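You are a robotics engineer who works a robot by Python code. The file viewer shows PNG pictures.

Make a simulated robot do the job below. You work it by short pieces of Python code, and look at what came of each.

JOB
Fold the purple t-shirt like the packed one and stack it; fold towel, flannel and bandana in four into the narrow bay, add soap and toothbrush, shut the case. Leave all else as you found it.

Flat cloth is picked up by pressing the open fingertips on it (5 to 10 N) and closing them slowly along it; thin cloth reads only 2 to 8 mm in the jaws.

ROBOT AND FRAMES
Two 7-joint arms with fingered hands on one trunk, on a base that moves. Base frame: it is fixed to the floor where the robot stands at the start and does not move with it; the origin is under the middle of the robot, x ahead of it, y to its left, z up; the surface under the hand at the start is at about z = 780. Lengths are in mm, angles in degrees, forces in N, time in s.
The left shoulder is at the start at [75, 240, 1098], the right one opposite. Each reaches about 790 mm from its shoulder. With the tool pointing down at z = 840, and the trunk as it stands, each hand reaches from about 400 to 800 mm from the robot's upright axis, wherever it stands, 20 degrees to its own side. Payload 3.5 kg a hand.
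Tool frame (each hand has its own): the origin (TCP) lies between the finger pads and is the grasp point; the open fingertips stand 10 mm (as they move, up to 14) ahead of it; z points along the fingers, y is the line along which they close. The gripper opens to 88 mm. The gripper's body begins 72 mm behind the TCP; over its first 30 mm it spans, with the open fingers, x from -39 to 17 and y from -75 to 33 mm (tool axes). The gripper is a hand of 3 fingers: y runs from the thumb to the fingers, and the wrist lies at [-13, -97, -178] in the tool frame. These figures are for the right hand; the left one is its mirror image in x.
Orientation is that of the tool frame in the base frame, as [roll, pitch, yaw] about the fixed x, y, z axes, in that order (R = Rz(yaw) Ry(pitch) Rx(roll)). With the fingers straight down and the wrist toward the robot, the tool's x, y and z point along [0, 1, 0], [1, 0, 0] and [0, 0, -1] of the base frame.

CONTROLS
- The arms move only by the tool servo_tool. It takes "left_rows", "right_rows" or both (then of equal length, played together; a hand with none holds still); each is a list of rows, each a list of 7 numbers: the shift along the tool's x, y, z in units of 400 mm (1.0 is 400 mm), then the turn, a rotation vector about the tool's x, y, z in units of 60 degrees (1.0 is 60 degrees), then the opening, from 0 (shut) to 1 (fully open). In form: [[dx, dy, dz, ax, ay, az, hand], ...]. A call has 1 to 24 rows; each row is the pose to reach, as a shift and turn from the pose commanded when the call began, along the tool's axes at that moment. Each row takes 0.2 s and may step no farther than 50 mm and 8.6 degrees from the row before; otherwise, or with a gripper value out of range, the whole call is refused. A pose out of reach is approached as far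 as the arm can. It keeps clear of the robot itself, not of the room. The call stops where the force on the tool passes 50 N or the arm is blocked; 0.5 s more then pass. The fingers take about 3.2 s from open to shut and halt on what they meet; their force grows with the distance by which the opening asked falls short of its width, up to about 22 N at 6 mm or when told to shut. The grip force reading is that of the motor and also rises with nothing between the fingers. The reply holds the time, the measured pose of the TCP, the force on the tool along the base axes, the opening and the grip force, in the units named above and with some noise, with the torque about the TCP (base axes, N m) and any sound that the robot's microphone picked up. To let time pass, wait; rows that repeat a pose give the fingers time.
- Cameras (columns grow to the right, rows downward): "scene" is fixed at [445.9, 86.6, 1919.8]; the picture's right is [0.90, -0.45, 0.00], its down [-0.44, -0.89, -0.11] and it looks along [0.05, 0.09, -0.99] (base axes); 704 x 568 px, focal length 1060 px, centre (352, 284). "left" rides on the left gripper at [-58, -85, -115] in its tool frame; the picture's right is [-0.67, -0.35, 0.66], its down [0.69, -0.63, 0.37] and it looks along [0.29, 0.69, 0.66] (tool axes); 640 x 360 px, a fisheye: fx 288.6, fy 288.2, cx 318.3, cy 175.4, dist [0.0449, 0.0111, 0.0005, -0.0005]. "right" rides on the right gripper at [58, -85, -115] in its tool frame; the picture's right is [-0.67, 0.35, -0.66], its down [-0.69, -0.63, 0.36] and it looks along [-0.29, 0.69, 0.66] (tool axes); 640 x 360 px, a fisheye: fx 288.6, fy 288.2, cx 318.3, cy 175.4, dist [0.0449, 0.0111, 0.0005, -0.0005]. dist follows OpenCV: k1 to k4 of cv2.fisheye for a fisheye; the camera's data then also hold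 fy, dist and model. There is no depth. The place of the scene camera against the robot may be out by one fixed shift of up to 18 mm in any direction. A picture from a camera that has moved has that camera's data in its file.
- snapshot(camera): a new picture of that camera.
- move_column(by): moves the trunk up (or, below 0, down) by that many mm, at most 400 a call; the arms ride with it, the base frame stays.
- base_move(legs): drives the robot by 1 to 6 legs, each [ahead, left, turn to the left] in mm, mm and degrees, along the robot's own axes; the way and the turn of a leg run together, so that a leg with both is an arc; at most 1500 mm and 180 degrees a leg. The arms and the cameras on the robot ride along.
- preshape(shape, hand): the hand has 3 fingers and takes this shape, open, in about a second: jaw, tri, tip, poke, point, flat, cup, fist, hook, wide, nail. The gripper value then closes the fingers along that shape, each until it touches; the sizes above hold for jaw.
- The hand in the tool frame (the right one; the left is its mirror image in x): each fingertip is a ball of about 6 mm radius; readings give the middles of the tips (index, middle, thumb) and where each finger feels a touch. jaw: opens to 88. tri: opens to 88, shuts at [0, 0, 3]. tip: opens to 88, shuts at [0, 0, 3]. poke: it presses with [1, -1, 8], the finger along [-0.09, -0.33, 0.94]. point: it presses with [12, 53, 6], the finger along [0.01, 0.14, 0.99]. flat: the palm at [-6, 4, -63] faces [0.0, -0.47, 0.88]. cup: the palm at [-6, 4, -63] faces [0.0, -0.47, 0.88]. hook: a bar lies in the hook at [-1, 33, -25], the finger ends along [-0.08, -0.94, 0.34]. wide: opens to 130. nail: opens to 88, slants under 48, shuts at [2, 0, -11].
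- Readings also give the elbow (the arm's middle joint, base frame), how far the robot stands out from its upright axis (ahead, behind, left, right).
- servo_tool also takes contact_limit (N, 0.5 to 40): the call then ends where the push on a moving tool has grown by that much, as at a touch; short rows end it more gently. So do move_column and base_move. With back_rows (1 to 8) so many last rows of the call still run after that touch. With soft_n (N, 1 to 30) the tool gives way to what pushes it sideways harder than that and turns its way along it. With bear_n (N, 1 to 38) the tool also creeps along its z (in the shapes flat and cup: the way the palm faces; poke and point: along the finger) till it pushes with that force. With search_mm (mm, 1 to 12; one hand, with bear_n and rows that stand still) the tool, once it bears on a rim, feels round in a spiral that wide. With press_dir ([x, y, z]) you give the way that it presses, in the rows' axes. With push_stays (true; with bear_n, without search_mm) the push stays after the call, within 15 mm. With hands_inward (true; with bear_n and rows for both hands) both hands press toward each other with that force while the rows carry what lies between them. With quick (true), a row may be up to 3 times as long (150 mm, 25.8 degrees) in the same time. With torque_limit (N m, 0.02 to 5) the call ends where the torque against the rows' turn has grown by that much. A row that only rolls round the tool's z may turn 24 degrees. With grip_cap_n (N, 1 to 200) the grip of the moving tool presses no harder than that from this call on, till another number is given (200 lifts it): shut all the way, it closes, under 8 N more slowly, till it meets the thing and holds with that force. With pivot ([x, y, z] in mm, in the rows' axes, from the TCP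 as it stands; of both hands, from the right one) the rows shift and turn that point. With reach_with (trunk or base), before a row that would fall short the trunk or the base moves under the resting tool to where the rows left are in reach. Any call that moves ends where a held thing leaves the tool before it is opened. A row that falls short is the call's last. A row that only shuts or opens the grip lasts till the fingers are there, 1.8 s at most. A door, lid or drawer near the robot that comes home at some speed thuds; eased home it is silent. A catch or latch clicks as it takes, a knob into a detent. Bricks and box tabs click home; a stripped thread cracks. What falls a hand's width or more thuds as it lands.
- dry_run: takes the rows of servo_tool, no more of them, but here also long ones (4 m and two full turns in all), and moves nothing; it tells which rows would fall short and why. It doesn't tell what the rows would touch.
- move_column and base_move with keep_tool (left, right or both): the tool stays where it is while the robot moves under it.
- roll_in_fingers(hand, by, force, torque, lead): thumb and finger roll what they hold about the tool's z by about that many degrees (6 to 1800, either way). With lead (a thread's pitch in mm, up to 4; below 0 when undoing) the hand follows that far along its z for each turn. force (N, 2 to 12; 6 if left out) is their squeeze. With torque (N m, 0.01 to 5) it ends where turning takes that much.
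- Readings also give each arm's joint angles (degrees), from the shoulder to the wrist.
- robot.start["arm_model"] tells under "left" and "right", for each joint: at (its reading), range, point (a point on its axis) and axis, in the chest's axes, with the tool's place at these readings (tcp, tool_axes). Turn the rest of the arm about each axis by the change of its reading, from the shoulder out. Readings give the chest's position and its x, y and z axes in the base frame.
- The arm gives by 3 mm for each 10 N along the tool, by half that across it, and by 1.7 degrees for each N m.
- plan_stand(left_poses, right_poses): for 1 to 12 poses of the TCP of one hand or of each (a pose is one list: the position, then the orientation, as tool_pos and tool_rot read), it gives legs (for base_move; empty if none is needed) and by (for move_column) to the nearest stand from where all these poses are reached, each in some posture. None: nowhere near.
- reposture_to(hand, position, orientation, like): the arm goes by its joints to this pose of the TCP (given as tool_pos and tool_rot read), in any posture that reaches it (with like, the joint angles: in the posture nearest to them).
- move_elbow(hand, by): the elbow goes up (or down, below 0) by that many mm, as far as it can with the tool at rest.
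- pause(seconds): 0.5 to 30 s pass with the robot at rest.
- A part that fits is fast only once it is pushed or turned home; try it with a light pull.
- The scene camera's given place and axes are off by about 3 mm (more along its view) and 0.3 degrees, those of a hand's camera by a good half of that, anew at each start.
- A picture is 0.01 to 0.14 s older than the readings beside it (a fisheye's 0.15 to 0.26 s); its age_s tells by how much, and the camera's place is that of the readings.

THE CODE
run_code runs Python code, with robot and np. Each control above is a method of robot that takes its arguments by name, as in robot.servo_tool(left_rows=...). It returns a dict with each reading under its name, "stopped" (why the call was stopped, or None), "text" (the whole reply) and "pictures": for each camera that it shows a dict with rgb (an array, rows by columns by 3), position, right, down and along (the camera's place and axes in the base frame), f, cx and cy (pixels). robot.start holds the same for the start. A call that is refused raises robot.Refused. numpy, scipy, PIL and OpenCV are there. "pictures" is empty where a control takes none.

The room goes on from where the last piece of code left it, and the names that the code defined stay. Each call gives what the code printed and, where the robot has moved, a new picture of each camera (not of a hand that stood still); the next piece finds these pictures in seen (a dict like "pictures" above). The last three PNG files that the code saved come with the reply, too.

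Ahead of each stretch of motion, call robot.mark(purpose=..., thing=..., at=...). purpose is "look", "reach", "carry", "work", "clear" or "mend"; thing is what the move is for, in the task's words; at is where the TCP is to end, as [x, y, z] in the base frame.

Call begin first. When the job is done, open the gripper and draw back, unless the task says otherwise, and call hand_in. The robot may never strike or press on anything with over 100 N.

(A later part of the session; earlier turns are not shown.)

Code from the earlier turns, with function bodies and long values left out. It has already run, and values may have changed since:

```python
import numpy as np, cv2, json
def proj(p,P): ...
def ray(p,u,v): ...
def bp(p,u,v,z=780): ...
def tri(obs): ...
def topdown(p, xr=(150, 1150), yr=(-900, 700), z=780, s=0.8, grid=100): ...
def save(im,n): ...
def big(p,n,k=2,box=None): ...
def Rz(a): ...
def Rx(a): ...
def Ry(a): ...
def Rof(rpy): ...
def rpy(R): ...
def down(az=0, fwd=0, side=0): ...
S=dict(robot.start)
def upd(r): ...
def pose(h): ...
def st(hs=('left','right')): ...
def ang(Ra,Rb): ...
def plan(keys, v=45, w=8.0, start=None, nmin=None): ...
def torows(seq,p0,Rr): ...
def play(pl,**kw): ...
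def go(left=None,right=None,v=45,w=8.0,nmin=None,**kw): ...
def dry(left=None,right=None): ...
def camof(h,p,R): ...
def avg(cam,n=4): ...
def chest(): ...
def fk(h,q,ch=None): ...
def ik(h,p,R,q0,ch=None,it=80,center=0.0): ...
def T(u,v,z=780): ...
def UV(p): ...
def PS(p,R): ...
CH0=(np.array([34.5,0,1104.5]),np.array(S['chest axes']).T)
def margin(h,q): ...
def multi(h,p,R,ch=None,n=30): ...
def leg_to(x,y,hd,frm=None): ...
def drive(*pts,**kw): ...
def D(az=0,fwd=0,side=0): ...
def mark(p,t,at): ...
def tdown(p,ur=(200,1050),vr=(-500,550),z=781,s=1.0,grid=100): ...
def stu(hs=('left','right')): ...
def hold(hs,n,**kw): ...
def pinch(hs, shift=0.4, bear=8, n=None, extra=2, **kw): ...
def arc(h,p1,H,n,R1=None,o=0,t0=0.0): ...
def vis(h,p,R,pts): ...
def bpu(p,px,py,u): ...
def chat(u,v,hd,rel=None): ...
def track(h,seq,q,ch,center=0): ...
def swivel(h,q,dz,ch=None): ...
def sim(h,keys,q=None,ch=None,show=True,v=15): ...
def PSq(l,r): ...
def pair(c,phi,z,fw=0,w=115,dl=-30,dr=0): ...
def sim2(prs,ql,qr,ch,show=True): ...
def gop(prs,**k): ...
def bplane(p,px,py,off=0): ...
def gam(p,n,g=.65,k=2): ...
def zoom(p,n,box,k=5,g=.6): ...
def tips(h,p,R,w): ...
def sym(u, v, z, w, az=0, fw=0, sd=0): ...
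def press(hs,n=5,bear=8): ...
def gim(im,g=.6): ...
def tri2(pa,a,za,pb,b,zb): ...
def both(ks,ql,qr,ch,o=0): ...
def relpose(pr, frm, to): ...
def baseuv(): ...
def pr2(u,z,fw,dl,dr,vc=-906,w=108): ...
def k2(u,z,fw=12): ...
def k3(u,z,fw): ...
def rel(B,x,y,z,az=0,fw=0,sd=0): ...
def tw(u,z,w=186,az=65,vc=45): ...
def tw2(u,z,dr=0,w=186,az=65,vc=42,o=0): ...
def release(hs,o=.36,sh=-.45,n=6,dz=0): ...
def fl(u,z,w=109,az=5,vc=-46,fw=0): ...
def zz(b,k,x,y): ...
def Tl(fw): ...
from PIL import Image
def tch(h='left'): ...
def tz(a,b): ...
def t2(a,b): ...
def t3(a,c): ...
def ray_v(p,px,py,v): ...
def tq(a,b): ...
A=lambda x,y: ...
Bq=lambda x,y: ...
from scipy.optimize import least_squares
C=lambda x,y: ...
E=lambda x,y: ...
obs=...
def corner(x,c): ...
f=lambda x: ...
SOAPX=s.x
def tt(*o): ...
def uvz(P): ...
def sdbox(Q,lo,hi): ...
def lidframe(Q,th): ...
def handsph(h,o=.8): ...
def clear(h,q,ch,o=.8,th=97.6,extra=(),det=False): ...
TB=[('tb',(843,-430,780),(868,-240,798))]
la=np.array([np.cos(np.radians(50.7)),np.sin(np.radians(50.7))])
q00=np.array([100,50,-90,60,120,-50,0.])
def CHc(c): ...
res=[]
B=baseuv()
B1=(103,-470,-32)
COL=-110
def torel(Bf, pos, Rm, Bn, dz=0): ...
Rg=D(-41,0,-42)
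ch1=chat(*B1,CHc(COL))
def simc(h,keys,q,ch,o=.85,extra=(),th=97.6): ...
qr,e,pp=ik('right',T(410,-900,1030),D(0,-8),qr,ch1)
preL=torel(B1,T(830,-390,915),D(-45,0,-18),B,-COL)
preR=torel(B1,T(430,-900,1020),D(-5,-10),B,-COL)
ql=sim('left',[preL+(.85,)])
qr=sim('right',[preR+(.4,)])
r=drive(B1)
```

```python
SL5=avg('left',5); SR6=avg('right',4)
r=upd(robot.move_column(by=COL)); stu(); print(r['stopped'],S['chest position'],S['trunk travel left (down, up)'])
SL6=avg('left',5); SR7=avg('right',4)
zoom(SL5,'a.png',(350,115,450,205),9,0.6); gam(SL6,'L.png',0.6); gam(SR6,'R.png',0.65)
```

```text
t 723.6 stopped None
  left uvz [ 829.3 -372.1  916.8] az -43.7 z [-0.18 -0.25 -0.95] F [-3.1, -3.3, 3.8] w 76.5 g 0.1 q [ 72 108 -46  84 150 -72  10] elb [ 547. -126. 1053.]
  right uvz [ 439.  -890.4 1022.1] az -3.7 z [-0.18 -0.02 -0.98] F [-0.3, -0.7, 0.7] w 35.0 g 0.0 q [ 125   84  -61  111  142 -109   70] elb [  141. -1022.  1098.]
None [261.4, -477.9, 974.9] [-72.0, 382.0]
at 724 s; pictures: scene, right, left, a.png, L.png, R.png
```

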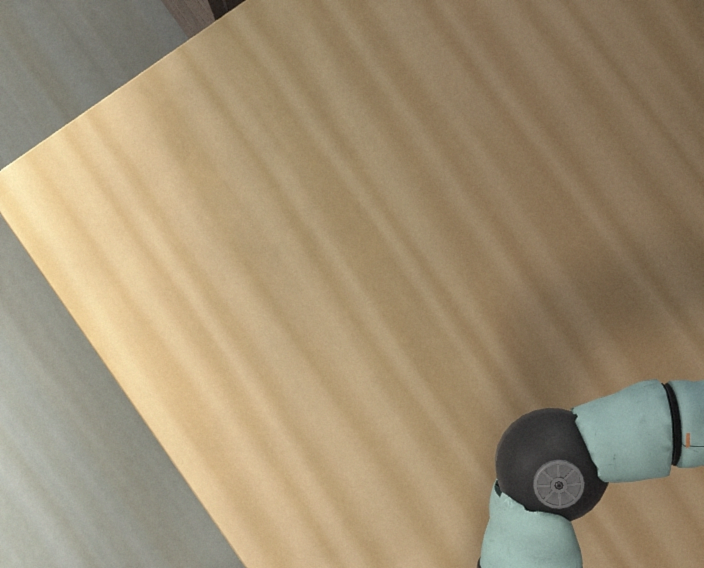

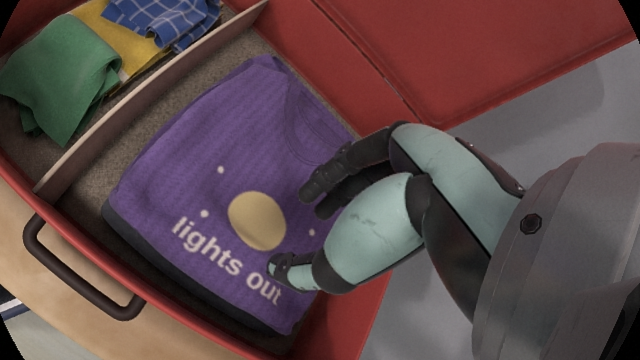

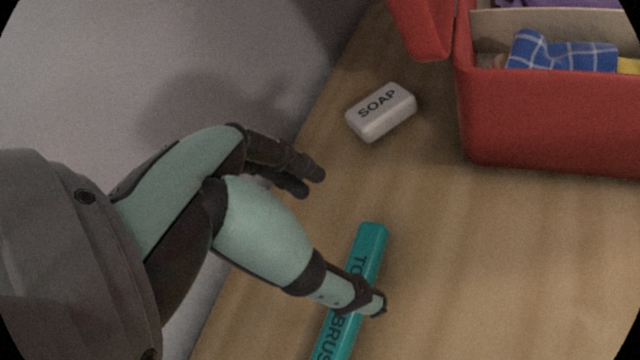

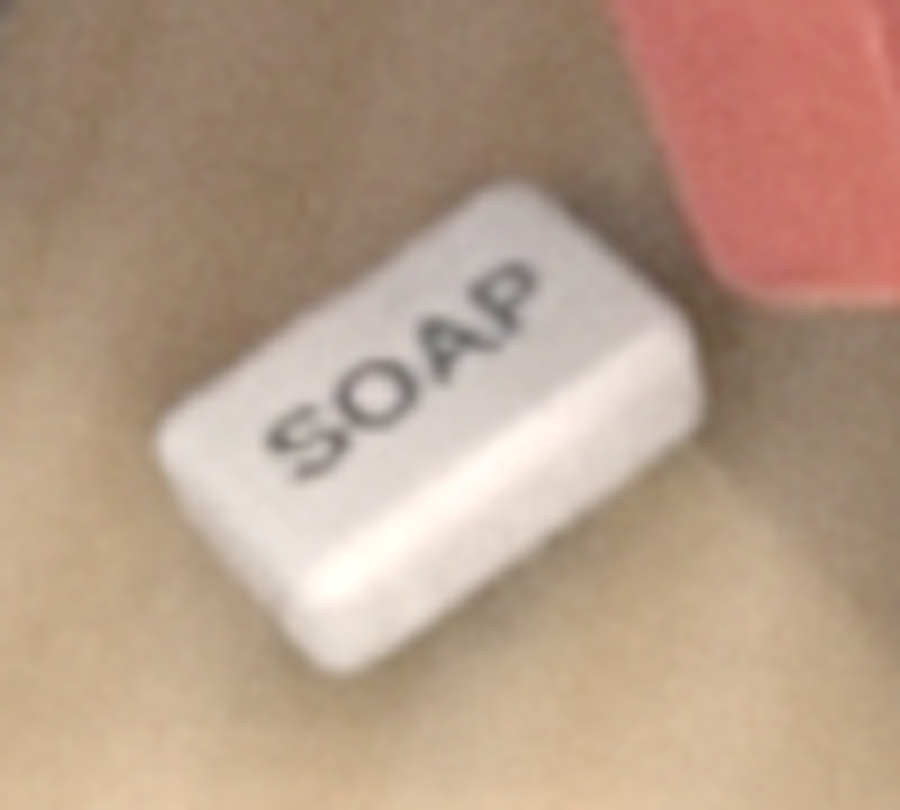

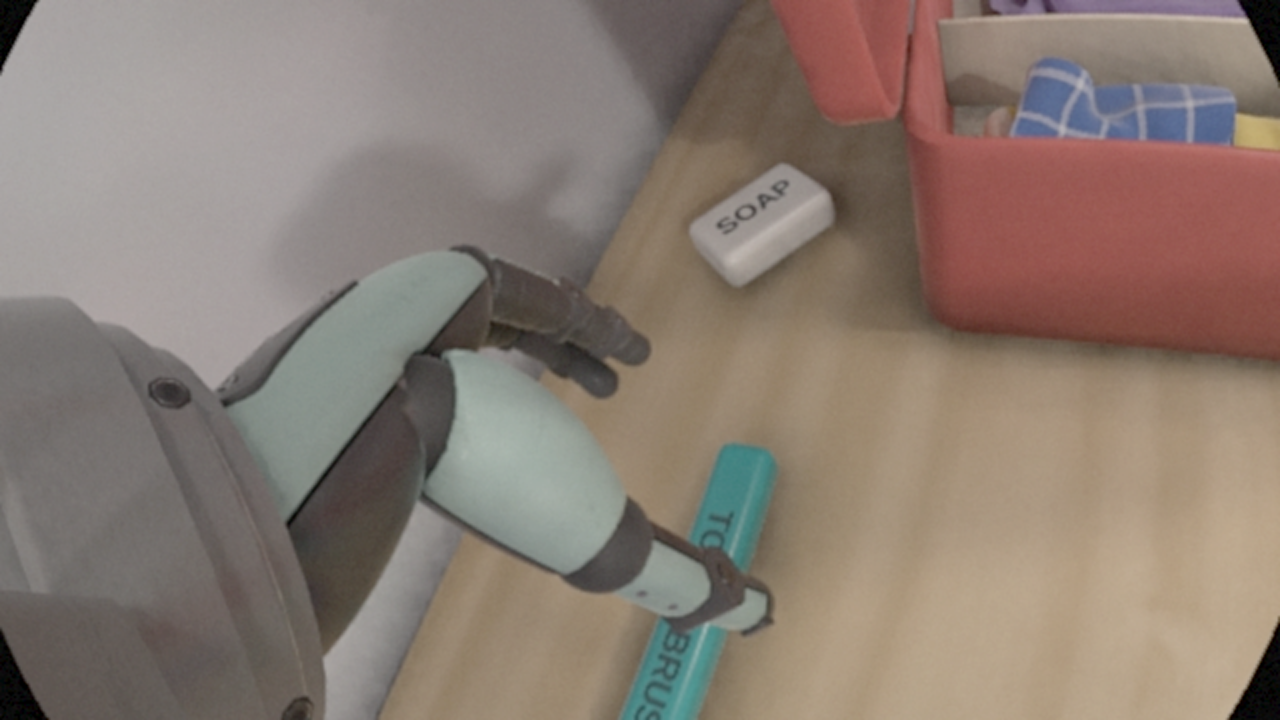

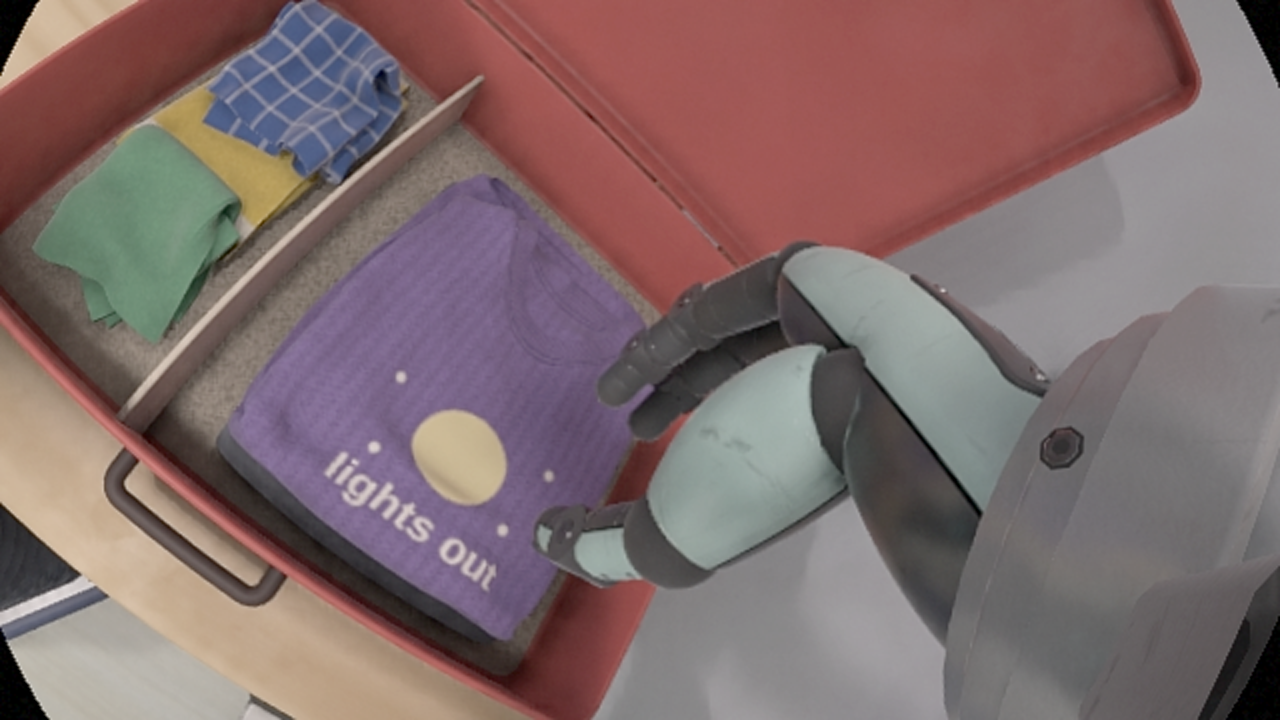

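```python
F5=lambda x,y:(350+x/9,115+y/9)
obs2=[(SL5,F5(140,432),(1,1,1)),(SL5,F5(512,168),(-1,1,1)),(SL5,F5(695,318),(-1,-1,1)),(SL5,F5(712,425),(-1,-1,0)),(SL5,F5(340,692),(1,-1,0)),
      (SL6,(343.5,113),(1,1,1)),(SL6,(392,80.5),(-1,1,1)),(SL6,(416,97),(-1,-1,1)),(SL6,(418,111),(-1,-1,0)),(SL6,(368.5,145),(1,-1,0))]
f=lambda x:np.concatenate([proj(p,corner(x,c))-np.array(px) for p,px,c in obs2]+[0.4*(proj(p,corner(x,c))-np.array(px)) for p,px,c in obs])
s=least_squares(f,SOAPX); print(s.x.round(1),np.abs(s.fun).max().round(2)); SOAPX=s.x
print('lid back-low',tt((SL5,864,296),(SL6,832,122)),'front-low',tt((SL5,916,296),(SL6,895,116)))
print('lid back edge',[ray_v(SL5,x,y,-513) for x,y in [(368,0),(400,70),(428,140)]])
print('tooth right end', tt((SL5,789,520),(SL6,748,447)))
im=np.array(Image.fromarray(SL6['rgb']).resize((1280,720)))
for c in [(a,b,t) for a in(1,-1) for b in (1,-1) for t in (0,1)]:
    x,y=proj(SL6,corner(SOAPX,c))*2+.5; cv2.circle(im,(int(x),int(y)),2,(255,0,0),-1)
Image.fromarray(im[120:330,650:880]).resize((920,840)).save('a.png')
a=np.radians(SOAPX[2]); la=np.array([np.cos(a),np.sin(a)]); g=SOAPX[:2]+6*la; azs=SOAPX[2]-90
Rg=D(azs-3,0,-44); print(g,azs)
ks=[(T(885,-480,868),Rg,.85),(T(g[0],g[1]+4,835),Rg,.85),(T(g[0],g[1],796),Rg,.85)]
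q=simc('left',ks,S['left_joint angles'],chest(),extra=TB)
r=dry(left=ks)
```

```text
[ 895.3 -584.7   49.    82.1   51.7   25.3] 1.37
lid back-low (array([ 815., -522.,  911.]), array([1.8, 1.8])) front-low (array([ 788., -522.,  911.]), array([0.7, 0.7]))
lid back edge [array([ 832., -513., 1080.]), array([ 826., -513., 1018.]), array([ 817., -513.,  933.])]
tooth right end (array([ 861., -431.,  788.]), array([0.6, 0.6]))
[ 899.20644388 -580.18519818] -41.004714165751686
  [ 885. -480.  868.] [  72.   65.  -11.   50.  136. -101.   26.] err 0 {'lid': (74, 2), 'case': (82, 2), 'wall': (61, 13), 'table': (82, 19), 'tb': (65, 2)}
  [ 899. -576.  835.] [  81.   46.    3.   38.  110. -101.   23.] err 0 {'lid': (27, 17), 'case': (65, 2), 'wall': (47, 13), 'table': (63, 19), 'tb': (66, 2)}
  [ 899. -580.  796.] [  79.   42.    9.   35.  103. -100.   18.] err 0 {'lid': (28, 17), 'case': (57, 17), 'wall': (47, 13), 'table': (25, 7), 'tb': (59, 27)}
every row is in reach
left fingertips at the last pose, as now bent (base frame): [[1012.0, -462.0, 796.0], [1019.0, -453.0, 785.0], [944.0, -408.0, 792.0]]
at 724 s; pictures: scene, a.png
```

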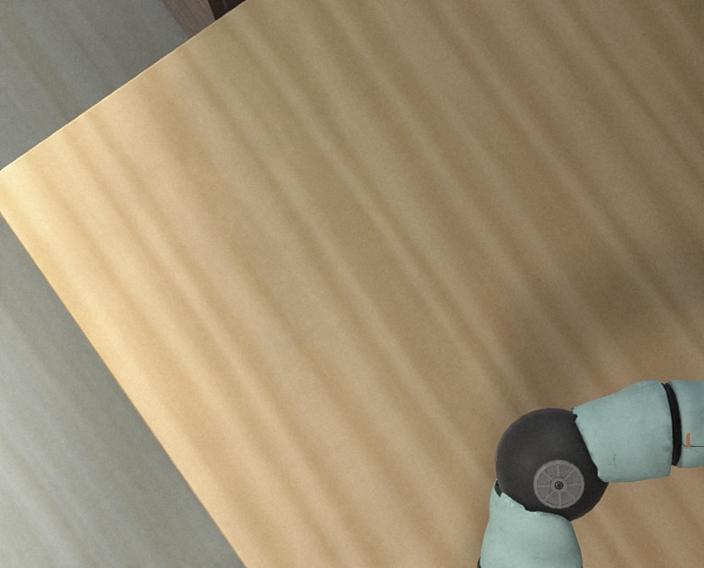

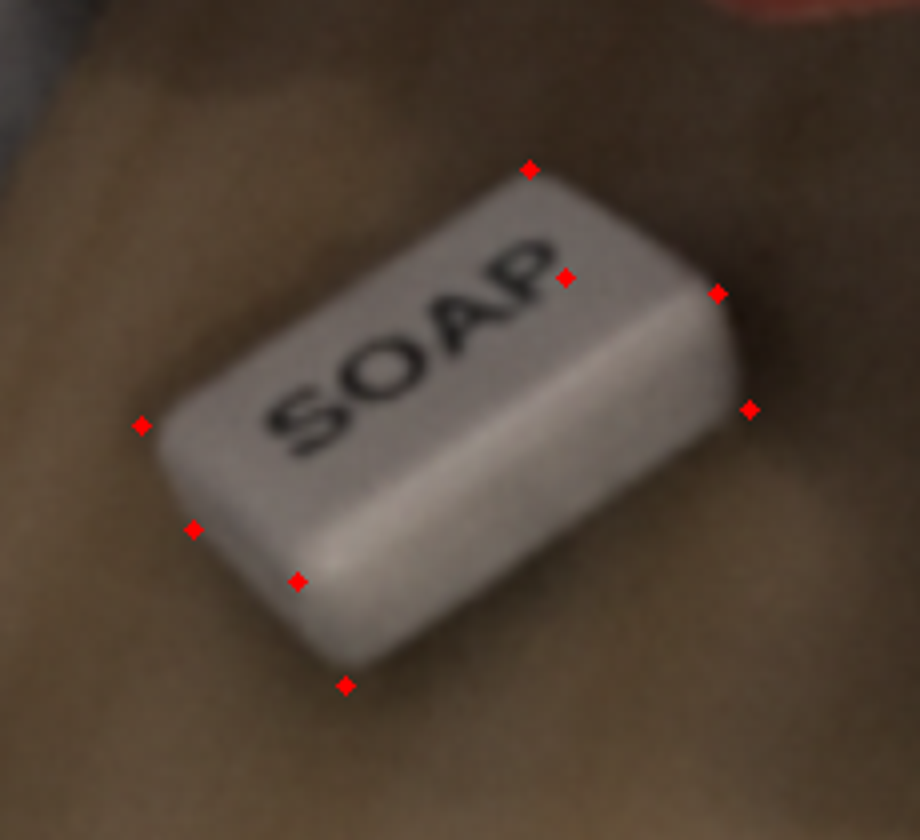

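```python
mark('reach','soap',T(g[0],g[1],798.5))
Rg=D(-43,0,-43)
r=go(left=[(T(885,-480,868),Rg,.88),(T(g[0]+1,g[1]+5,832),Rg,.88)],v=[40,25]); stu(['left'])
print(clear('left',S['left_joint angles'],chest(),.88,extra=TB))
L=avg('left',4); gam(L,'L.png',0.6)
im=np.array(Image.fromarray(L['rgb']).resize((1280,720)))
for c in [(a,b,t) for a in(1,-1) for b in (1,-1) for t in (0,1)]:
    x,y=proj(L,corner(SOAPX,c))*2+.5; cv2.circle(im,(int(x),int(y)),2,(255,0,0),-1)
Image.fromarray((255*(im/255.)**.6).astype(np.uint8)).save('L.png')
```

```text
t 726.0 stopped None
  left uvz [ 900.8 -576.4  831. ] az -43.2 z [-0.38 -0.57 -0.73] F [-2.4, -1.7, 1.8] w 78.9 g 0.1 q [ 84  60 -37  43 139 -81  16] elb [ 650. -305.  932.]
{'lid': (22, 17), 'case': (67, 2), 'wall': (49, 13), 'table': (65, 7), 'tb': (91, 27)}
at 726 s; pictures: scene, left, L.png
```

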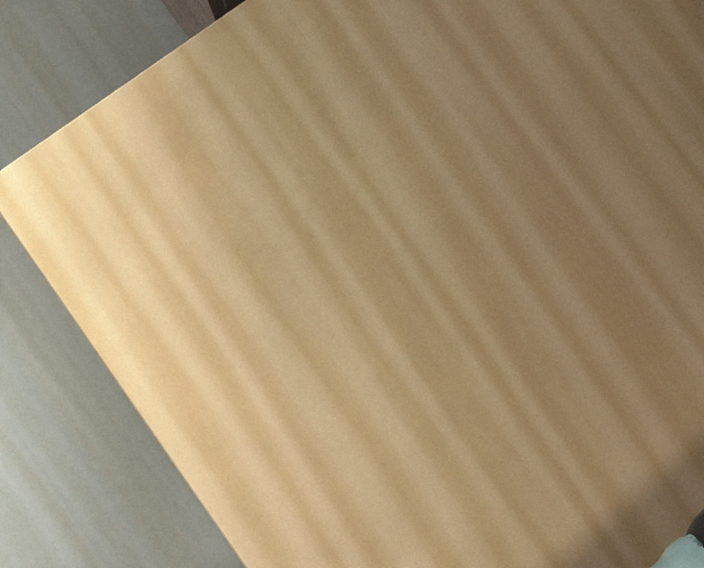

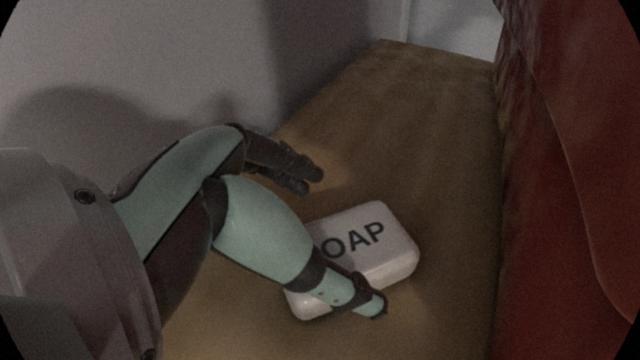

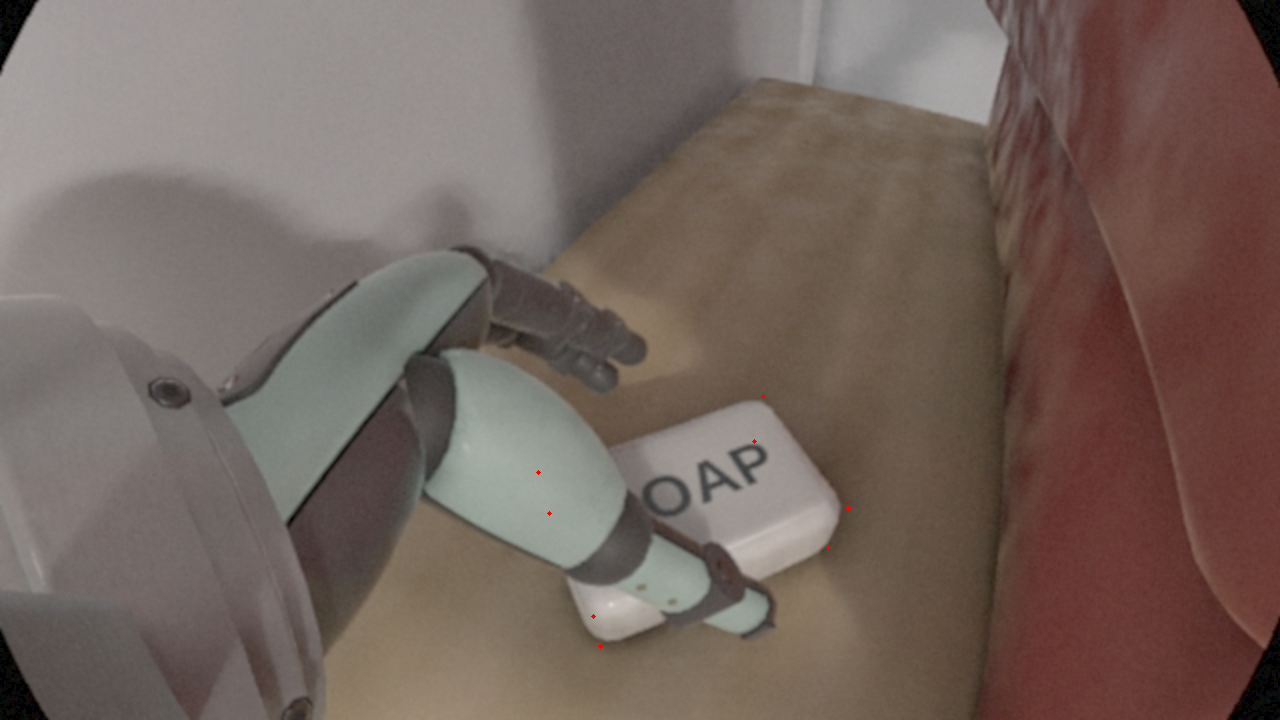

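```python
g=SOAPX[:2]+4*la
r=go(left=[(T(g[0],g[1],799),Rg,.86)],v=12,contact_limit=8); stu(['left'])
r=go(left=[(T(g[0],g[1],799),Rg,.4)],nmin=[7],grip_cap_n=15); stu(['left']); tch(); print(S['left_fingertips'])
L=avg('left',3); gam(L,'L.png',0.6)
```

```text
t 727.6 stopped None
  left uvz [ 898.2 -581.9  798.8] az -43.1 z [-0.38 -0.57 -0.73] F [-3.8, -3.1, 0.8] w 74.8 g 0.1 q [ 80  58 -36  43 138 -78  13] elb [ 648. -306.  915.]
t 730.1 stopped None
  left uvz [ 898.7 -581.7  798.5] az -42.8 z [-0.38 -0.57 -0.73] F [-1.8, -1.7, 2.5] w 48.6 g 14.7 q [ 80  58 -37  43 137 -78  13] elb [ 648. -306.  916.]
['left_touch: [[-5.6, 28.8, 3.4], [8.9, 28.1, 2.4], [-0.6, -26.8, 1.9]]'] [-0.34, -1.71, 2.32]
[[-5.0, 32.1, 3.6], [10.0, 31.6, 2.4], [0.4, -30.0, 3.2]]
at 730 s; pictures: scene, left, L.png
```

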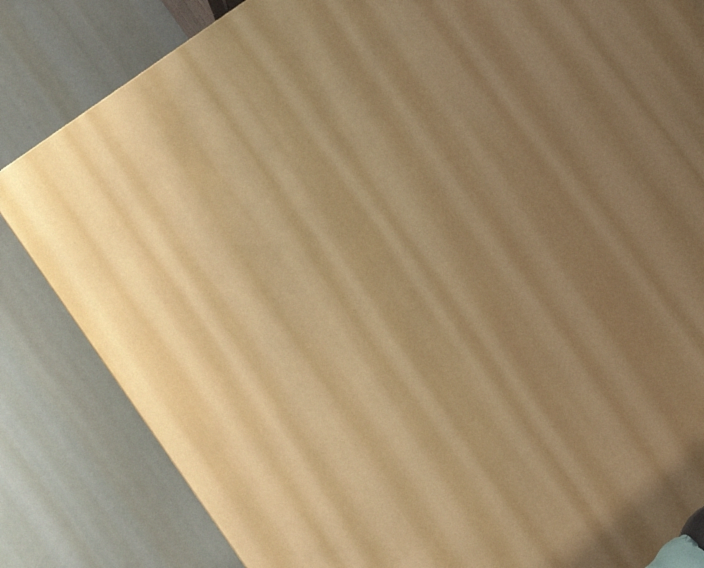

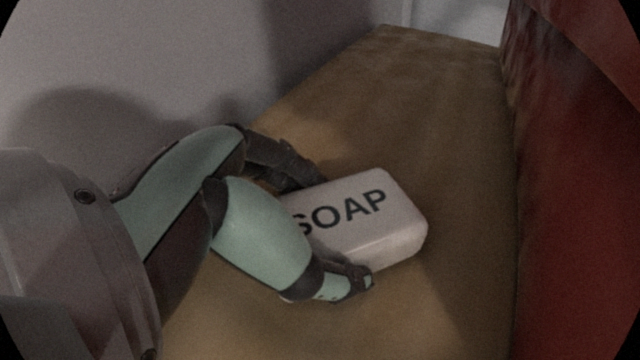

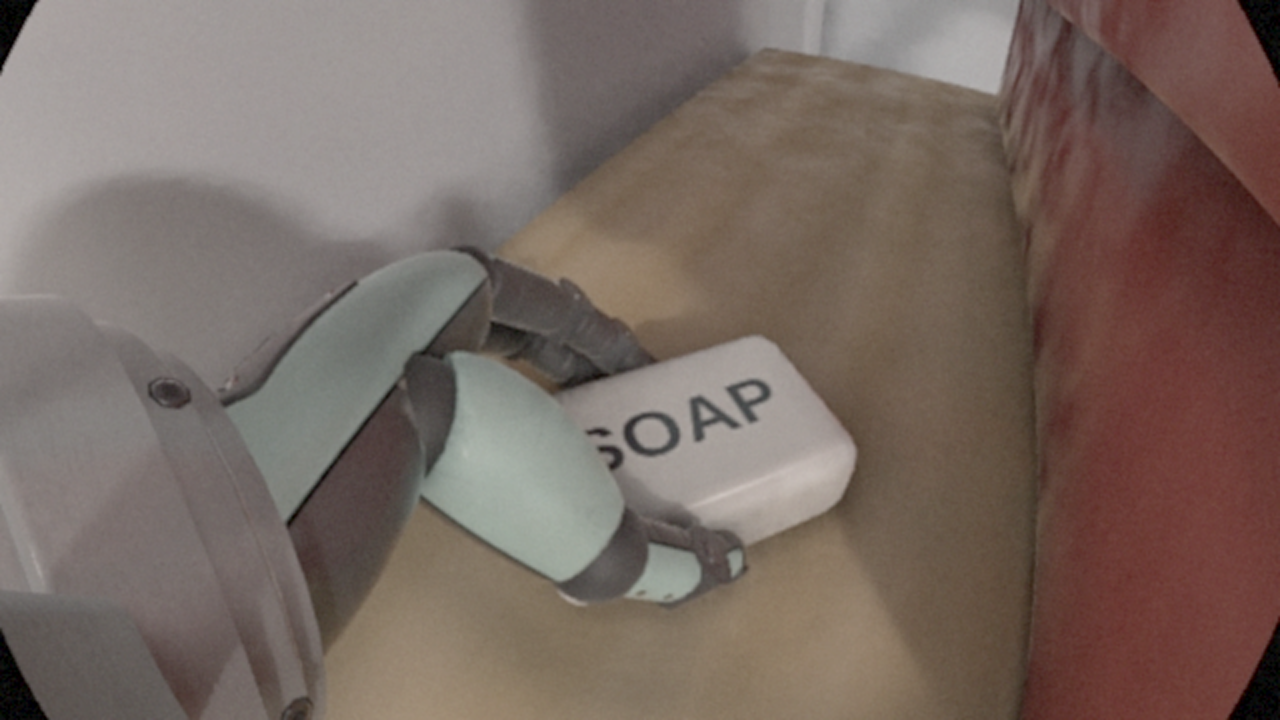

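```python
WALLS=[((357,-525,780),(790,-513,903)),((357,-1105,780),(371,-513,903)),((773,-1105,780),(790,-513,903)),((357,-726,780),(790,-717,853)),((357,-1105,780),(790,-1092,903))]
def clear(h,q,ch,o=.8,th=97.6,extra=(),det=False):
    p,R,pts,ax=fk(h,q,ch); P,r=handsph(h,o); W=p+P@R.T
    A_=[pts[3]]+[pts[3]+(pts[5]-pts[3])*t for t in np.linspace(.15,.85,6)]+[pts[5],pts[6]]+[pts[1]+(pts[3]-pts[1])*t for t in (.4,.7)]
    W=np.vstack([W,A_]); r=np.r_[r,55,[42]*6,52,48,55,55]; Q=uvz(W)
    d={'lid':sdbox(lidframe(Q,th),(0,-1105,0),(435,-513,27))-r,'case':np.min([sdbox(Q,lo,hi) for lo,hi in WALLS],0)-r,'wall':1021-Q[:,0]-r,'table':np.where(np.arange(len(r))<6,99,sdbox(Q,(260,-1300,740),(1021,437,780))-r)}
    for n,lo,hi in extra: d[n]=sdbox(Q,lo,hi)-r
    return {k:(round(float(v.min())),int(v.argmin())) for k,v in d.items()}
def simc(h,keys,q,ch,o=.85,extra=(),th=97.6,center=0):
    for kk in keys:
        p0,R0_,_,_=fk(h,q,ch); pl=plan({h:[kk]},v=15,w=4,start={h:(p0,R0_,1)}); t=track(h,pl[h],q,ch,center=center); q=t[-1][0]
        cs=[clear(h,a[0],ch,o,th,extra) for a in t]; c={k:min(x[k] for x in cs) for k in cs[0]}
        print(' ',UV(kk[0]).round(),q.round(),'err',round(max(a[1] for a in t)),'elb',UV(t[-1][2][3]).round(),c)
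    return q
Rp=D(-88,0,-43)
ks=[(T(900,-577,828),Rg,.4),(T(882,-450,868),Rg,.4),(T(740,-430,945),D(-60,0,-43),.4),(T(560,-570,965),D(-80,0,-43),.4),(T(482,-625,925),Rp,.4),(T(480,-625,840),Rp,.4)]
q=simc('left',ks,S['left_joint angles'],chest(),o=.6,extra=TB)
r=dry(left=ks)
Image.fromarray(np.hstack([(255*(tdown(x,(350,790),(-740,-500),820,2.2,50)/255.)**.7).astype(np.uint8) for x in (SR6,SR7)])).save('td.png')
```

```text
[ 900. -577.  828.] [ 83.  59. -37.  41. 139. -81.  15.] err 0 elb [ 651. -310.  930.] {'lid': (20, 17), 'case': (58, 17), 'wall': (47, 13), 'table': (45, 7), 'tb': (75, 27)}
  [ 882. -450.  868.] [ 71.  77. -30.  53. 152. -90.  17.] err 0 elb [ 626. -214.  948.] {'lid': (27, 17), 'case': (72, 2), 'wall': (49, 13), 'table': (63, 7), 'tb': (59, 2)}
  [ 740. -430.  945.] [  46.   83.    6.   85.  161. -106.   37.] err 0 elb [ 583. -147.  943.] {'lid': (38, 3), 'case': (45, 0), 'wall': (77, 13), 'table': (99, 0), 'tb': (69, 2)}
  [ 560. -570.  965.] [ 67.  73. -11. 116. 152. -91.  53.] err 0 elb [ 624. -214.  933.] {'lid': (36, 7), 'case': (34, 1), 'wall': (173, 26), 'table': (98, 19), 'tb': (166, 1)}
  [ 482. -625.  925.] [ 73.  60. -23. 125. 138. -84.  58.] err 0 elb [ 640. -278.  900.] {'lid': (106, 26), 'case': (50, 2), 'wall': (306, 26), 'table': (65, 19), 'tb': (172, 19)}
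  [ 480. -625.  840.] [ 60.  56. -25. 126. 127. -81.  50.] err 0 elb [ 616. -262.  843.] {'lid': (137, 26), 'case': (-6, 27), 'wall': (329, 19), 'table': (8, 19), 'tb': (170, 19)}
every row is in reach
left fingertips at the last pose, as now bent (base frame): [[572.0, -574.0, 839.0], [584.0, -572.0, 829.0], [564.0, -513.0, 836.0]]
at 730 s; pictures: scene, td.png
```

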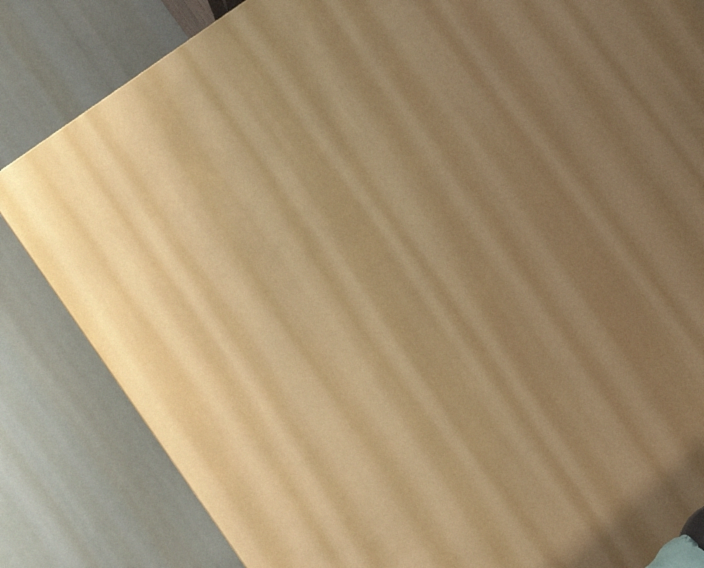

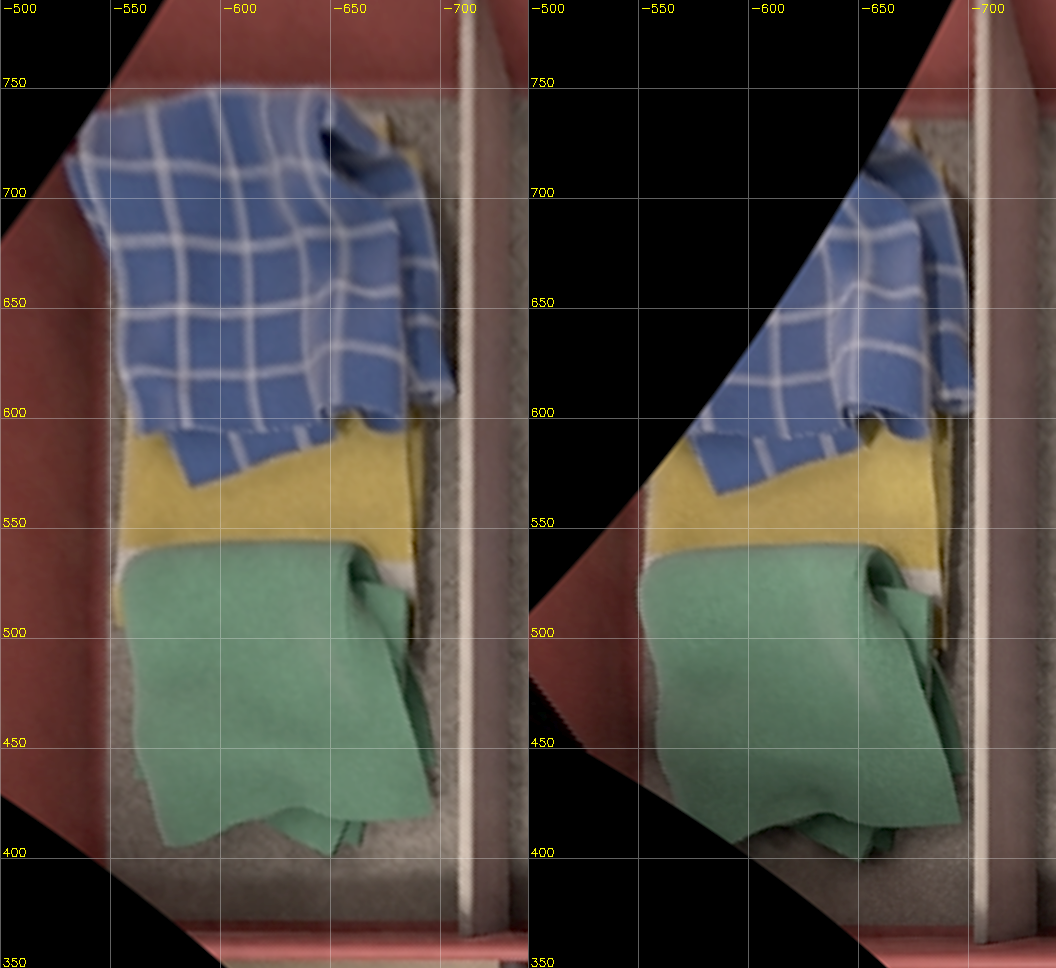

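```python
def tz2(a,b):
    # a,b: (u,v) read in the two top-down views at z=820
    pa=proj(SR6,T(a[0],a[1],820)); pb=proj(SR7,T(b[0],b[1],820)); x=tri([(SR6,*pa),(SR7,*pb)]); return UV(x[0]).round(),x[1]
print(tz2((418,-696),(416,-695)),tz2((543,-660),(542,-654)),tz2((423,-632),(420,-630)),tz2((402,-650),(399,-651)))
B=baseuv(); ch0=chat(*B,CH0)
k1=[(T(900,-577,828),Rg,.4),(T(882,-450,860),Rg,.4),(T(800,-415,875),D(-50,0,-38),.4)]
q=simc('left',k1,S['left_joint angles'],chest(),o=.6,extra=TB)
q,e,_=ik('left',T(800,-415,985),D(-50,0,-38),q,ch0); print(q.round(),e)
Rp=D(-82,0,-32)
k2=[(T(640,-500,985),D(-65,0,-34),.4),(T(485,-622,945),Rp,.4),(T(478,-625,835),Rp,.4)]
q=simc('left',k2,q,ch0,o=.72,extra=TB)
k3=[(T(485,-622,960),D(-75,0,-25),.7),(T(700,-400,970),D(-30,0,-10),.55),(T(857,-337,860),D(0),.55),(T(857,-337,792),D(0),.55),(T(857,-337,860),D(0),.2),(T(720,-420,970),D(-40),.2),(T(655,-625,960),D(-88),.2),(T(655,-625,835),D(-88),.2)]
q=simc('left',k3,q,ch0,o=.5)
```

```text
(array([ 417., -697.,  824.]), array([1.1, 1.1])) (array([ 534., -666.,  841.]), array([2.4, 2.4])) (array([ 420., -636.,  829.]), array([1.7, 1.7])) (array([ 401., -646.,  810.]), array([1.4, 1.4]))
  [ 900. -577.  828.] [ 83.  59. -37.  41. 139. -81.  15.] err 0 elb [ 651. -310.  930.] {'lid': (20, 17), 'case': (58, 17), 'wall': (47, 13), 'table': (45, 7), 'tb': (75, 27)}
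  [ 882. -450.  860.] [ 70.  76. -30.  53. 151. -89.  16.] err 0 elb [ 625. -213.  945.] {'lid': (27, 17), 'case': (72, 2), 'wall': (49, 13), 'table': (62, 7), 'tb': (52, 2)}
  [ 800. -415.  875.] [ 48.  94. -20.  79. 161. -80.  11.] err 0 elb [ 573. -136.  985.] {'lid': (63, 3), 'case': (68, 0), 'wall': (77, 13), 'table': (93, 7), 'tb': (57, 2)}
[ 55.  78. -31.  65. 152. -87.  12.] 0.03855741063357518
  [ 640. -500.  985.] [ 48.  85. -29. 106. 143. -69.  20.] err 0 elb [ 543. -125. 1100.] {'lid': (31, 6), 'case': (67, 1), 'wall': (150, 26), 'table': (99, 0), 'tb': (175, 1)}
  [ 485. -622.  945.] [ 63.  63. -46. 122. 116. -64.  41.] err 0 elb [ 590. -228. 1046.] {'lid': (102, 13), 'case': (51, 2), 'wall': (279, 26), 'table': (99, 0), 'tb': (274, 13)}
  [ 478. -625.  835.] [ 51.  56. -51. 117. 102. -58.  32.] err 0 elb [ 568. -227.  979.] {'lid': (178, 26), 'case': (-2, 27), 'wall': (378, 19), 'table': (71, 7), 'tb': (275, 19)}
  [ 485. -622.  960.] [ 67.  66. -47. 129. 104. -66.  58.] err 0 elb [ 594. -227. 1068.] {'lid': (183, 26), 'case': (11, 27), 'wall': (372, 19), 'table': (86, 7)}
  [ 700. -400.  970.] [ 46. 111. -40. 122. 101. -47.  56.] err 0 elb [ 477.  -84. 1204.] {'lid': (95, 6), 'case': (49, 1), 'wall': (259, 7), 'table': (99, 0)}
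  [ 857. -337.  860.] [ 51.  83. -47.  89.  75. -68.  78.] err 0 elb [ 550. -135. 1087.] {'lid': (97, 6), 'case': (109, 0), 'wall': (105, 7), 'table': (99, 0)}
  [ 857. -337.  792.] [ 46.  77. -49.  84.  66. -61.  79.] err 0 elb [ 552. -144. 1052.] {'lid': (97, 17), 'case': (96, 17), 'wall': (105, 7), 'table': (35, 10)}
  [ 857. -337.  860.] [ 51.  83. -47.  89.  75. -68.  78.] err 0 elb [ 550. -134. 1087.] {'lid': (98, 17), 'case': (97, 17), 'wall': (105, 7), 'table': (49, 10)}
  [ 720. -420.  970.] [ 52. 101. -39. 118.  98. -62.  50.] err 0 elb [ 511.  -99. 1165.] {'lid': (65, 6), 'case': (89, 0), 'wall': (115, 7), 'table': (99, 0)}
  [ 655. -625.  960.] [ 72.  61. -45. 101. 110. -79.  17.] err 0 elb [ 602. -255. 1073.] {'lid': (50, 7), 'case': (53, 1), 'wall': (252, 7), 'table': (99, 0)}
  [ 655. -625.  835.] [ 58.  55. -47.  98.  95. -67.   8.] err 0 elb [ 584. -252. 1003.] {'lid': (84, 27), 'case': (27, 27), 'wall': (305, 26), 'table': (78, 10)}
at 730 s; pictures: none, as the robot has not moved
```

```python
mark('carry','soap',T(478,-636,850))
r=go(left=[(T(899,-579,826),Rg,.4),(T(882,-450,860),Rg,.4),(T(820,-420,875),D(-48,0,-39),.4)],v=[14,35,40]); stu(['left']); tch()
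if not r['stopped']:
    r=upd(robot.move_column(by=110)); stu(); print(r['stopped'],S['trunk travel left (down, up)'])
    Rp=D(-82,0,-30)
    k2=[(T(640,-490,985),D(-65,0,-34),.4),(T(485,-630,945),Rp,.4),(T(478,-636,880),Rp,.4)]
    q=simc('left',k2,S['left_joint angles'],chest(),o=.6)
```

```text
t 732.2 stopped None
  left uvz [ 818.9 -420.5  874.3] az -47.8 z [-0.39 -0.49 -0.78] F [-2.9, -2.3, 1.2] w 47.9 g 15.0 q [ 49  85 -10  75 151 -88  21] elb [ 585. -148.  949.]
['left_touch: [[-5.9, 28.4, 4.5], [8.8, 27.9, 3.1], [0.1, -27.4, 1.8]]'] [-0.34, -1.71, 2.32]
t 734.1 stopped None
  left uvz [ 820.3 -420.7  982.5] az -48.0 z [-0.4  -0.48 -0.78] F [-4.7, -4.8, 0.4] w 47.9 g 15.0 q [ 55  68 -14  59 140 -99  22] elb [ 574. -184. 1049.]
  right uvz [ 442.9 -892.5 1128.2] az -3.7 z [-0.18 -0.02 -0.98] F [-0.1, -1.9, 1.1] w 35.0 g 0.0 q [ 110   76  -63  103  133 -102   60] elb [ 122. -995. 1222.]
None [-182.0, 272.0]
  [ 640. -490.  985.] [ 38.  74.  -9. 106. 137. -85.  32.] err 0 elb [ 541. -132. 1036.] {'lid': (29, 6), 'case': (67, 1), 'wall': (138, 26), 'table': (99, 0)}
  [ 485. -630.  945.] [ 56.  53. -33. 121. 113. -81.  50.] err 0 elb [ 580. -252.  989.] {'lid': (103, 13), 'case': (53, 2), 'wall': (279, 26), 'table': (99, 0)}
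  [ 478. -636.  880.] [ 48.  48. -36. 120. 103. -78.  44.] err 0 elb [ 558. -251.  946.] {'lid': (189, 26), 'case': (46, 27), 'wall': (390, 19), 'table': (99, 0)}
at 734 s; pictures: scene, right, left
```

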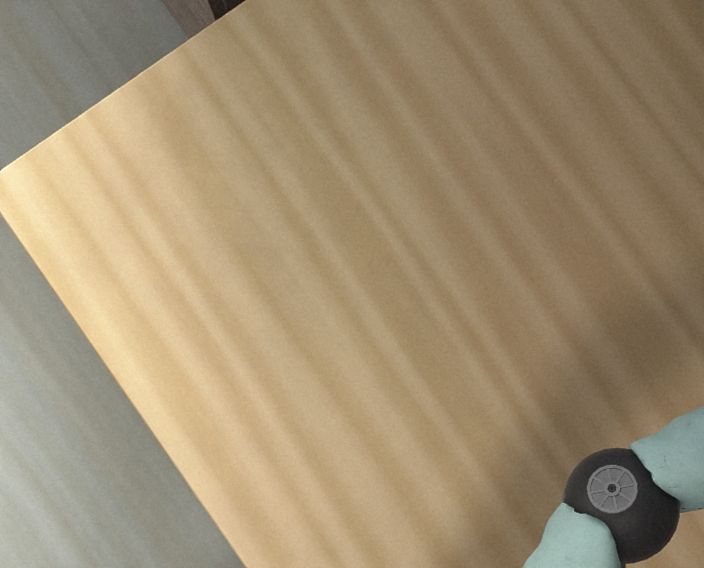

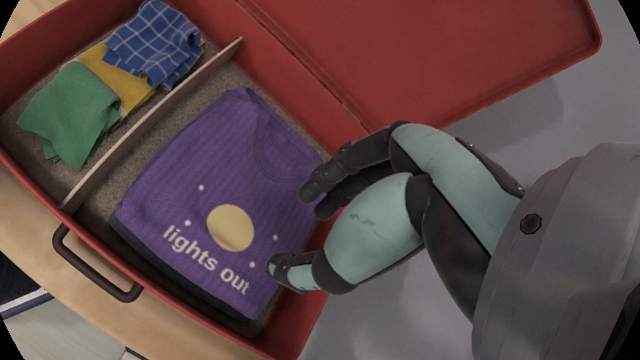

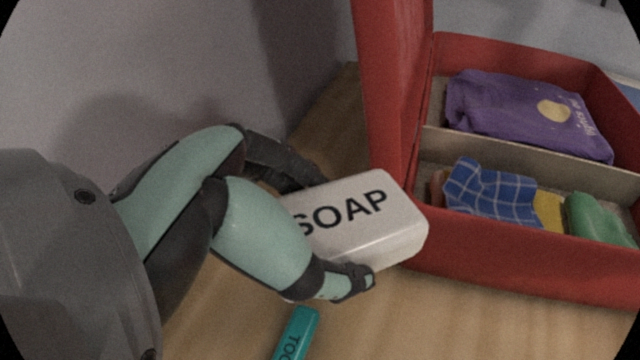

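```python
k2=[(T(715,-430,985),D(-58,0,-35),.4),(T(560,-570,965),D(-76,0,-31),.4),(T(482,-633,930),Rp,.4),(T(478,-636,878),Rp,.4)]
r=go(left=k2,v=[45,45,40,25]); stu(['left'])
print(clear('left',S['left_joint angles'],chest(),.72))
q=simc('left',[(T(478,-636,832),Rp,.4)],S['left_joint angles'],chest(),o=.72)
L=avg('left',3); Rr=avg('right',3); gam(L,'L.png',0.65); zoom(Rr,'R.png',(0,0,260,220),4,0.65)
```

```text
t 738.1 stopped None
  left uvz [ 477.2 -636.1  880.8] az -81.8 z [-0.47 -0.15 -0.87] F [-4.0, 0.3, 3.1] w 47.9 g 15.7 q [ 48  48 -36 120 102 -77  44] elb [ 558. -247.  949.]
{'lid': (195, 26), 'case': (44, 1), 'wall': (409, 19), 'table': (99, 0)}
  [ 478. -636.  832.] [ 43.  45. -38. 116.  98. -74.  37.] err 0 elb [ 538. -246.  922.] {'lid': (183, 26), 'case': (5, 27), 'wall': (406, 26), 'table': (70, 7)}
at 738 s; pictures: scene, left, L.png, R.png
```

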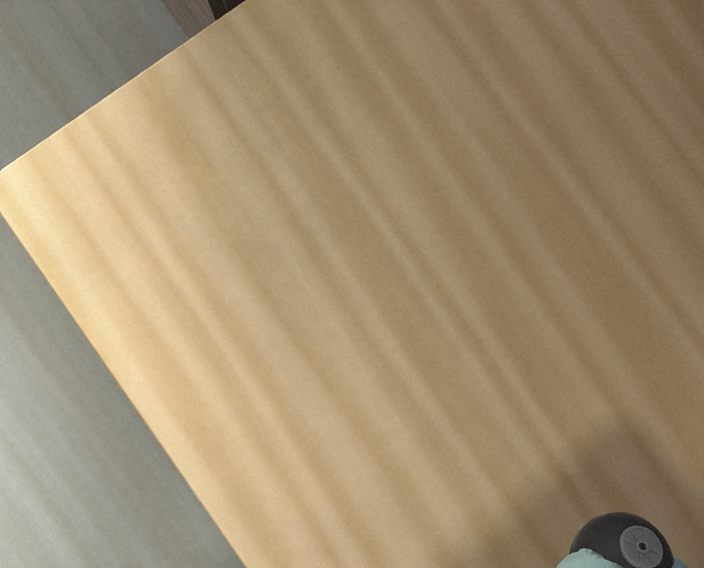

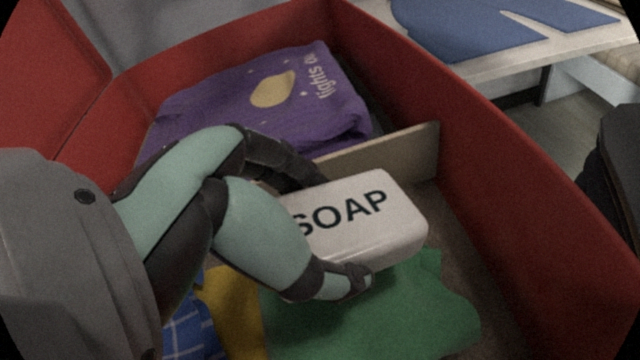

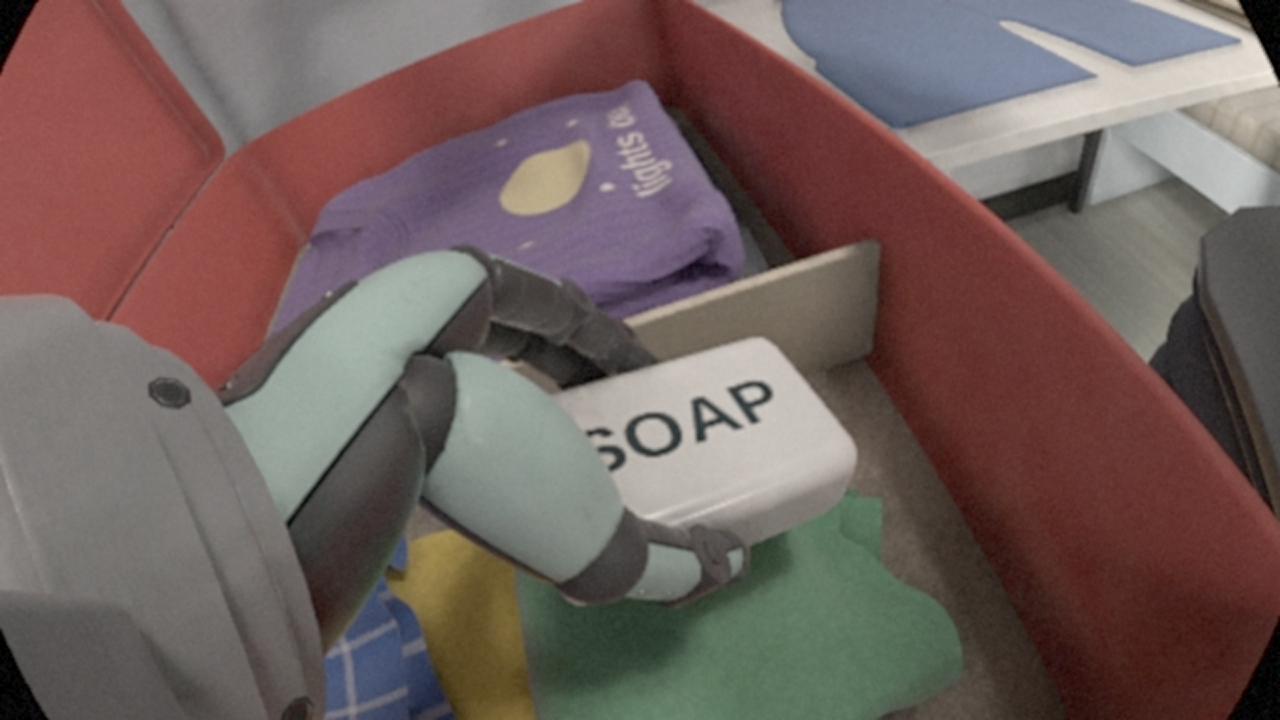

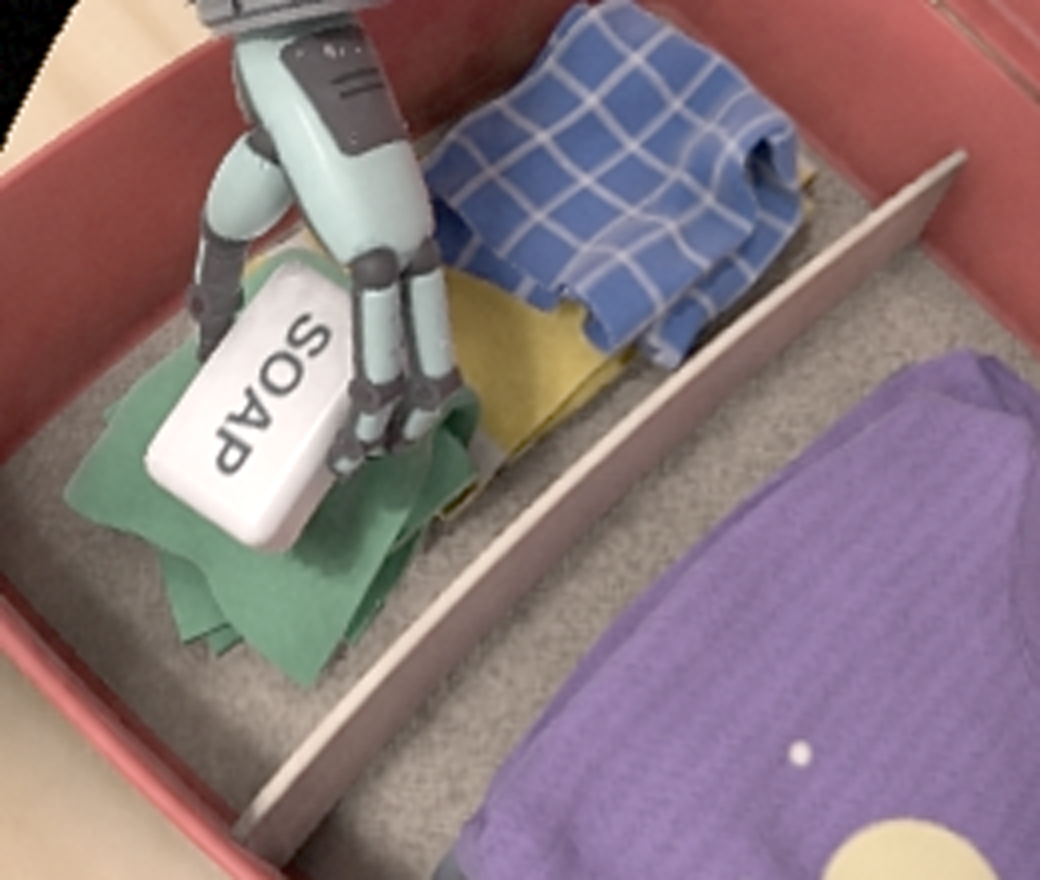

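```python
r=go(left=[(T(478,-634,833),Rp,.4)],v=10,contact_limit=6); stu(['left']); tch()
L=avg('left',3); Rr=avg('right',3); gam(L,'L.png',0.65); zoom(Rr,'R.png',(0,0,260,220),4,0.65)
```

```text
t 740.4 stopped None
  left uvz [ 477.3 -634.   832.8] az -81.9 z [-0.48 -0.15 -0.86] F [-5.2, -1.5, 1.1] w 47.9 g 15.0 q [ 42  45 -37 117  98 -75  38] elb [ 538. -242.  921.]
['left_touch: [[-5.8, 27.6, 4.1], [9.0, 27.7, 2.3], [0.2, -26.1, 1.6]]'] [-0.34, -1.71, 2.32]
at 740 s; pictures: scene, left, L.png, R.png
```

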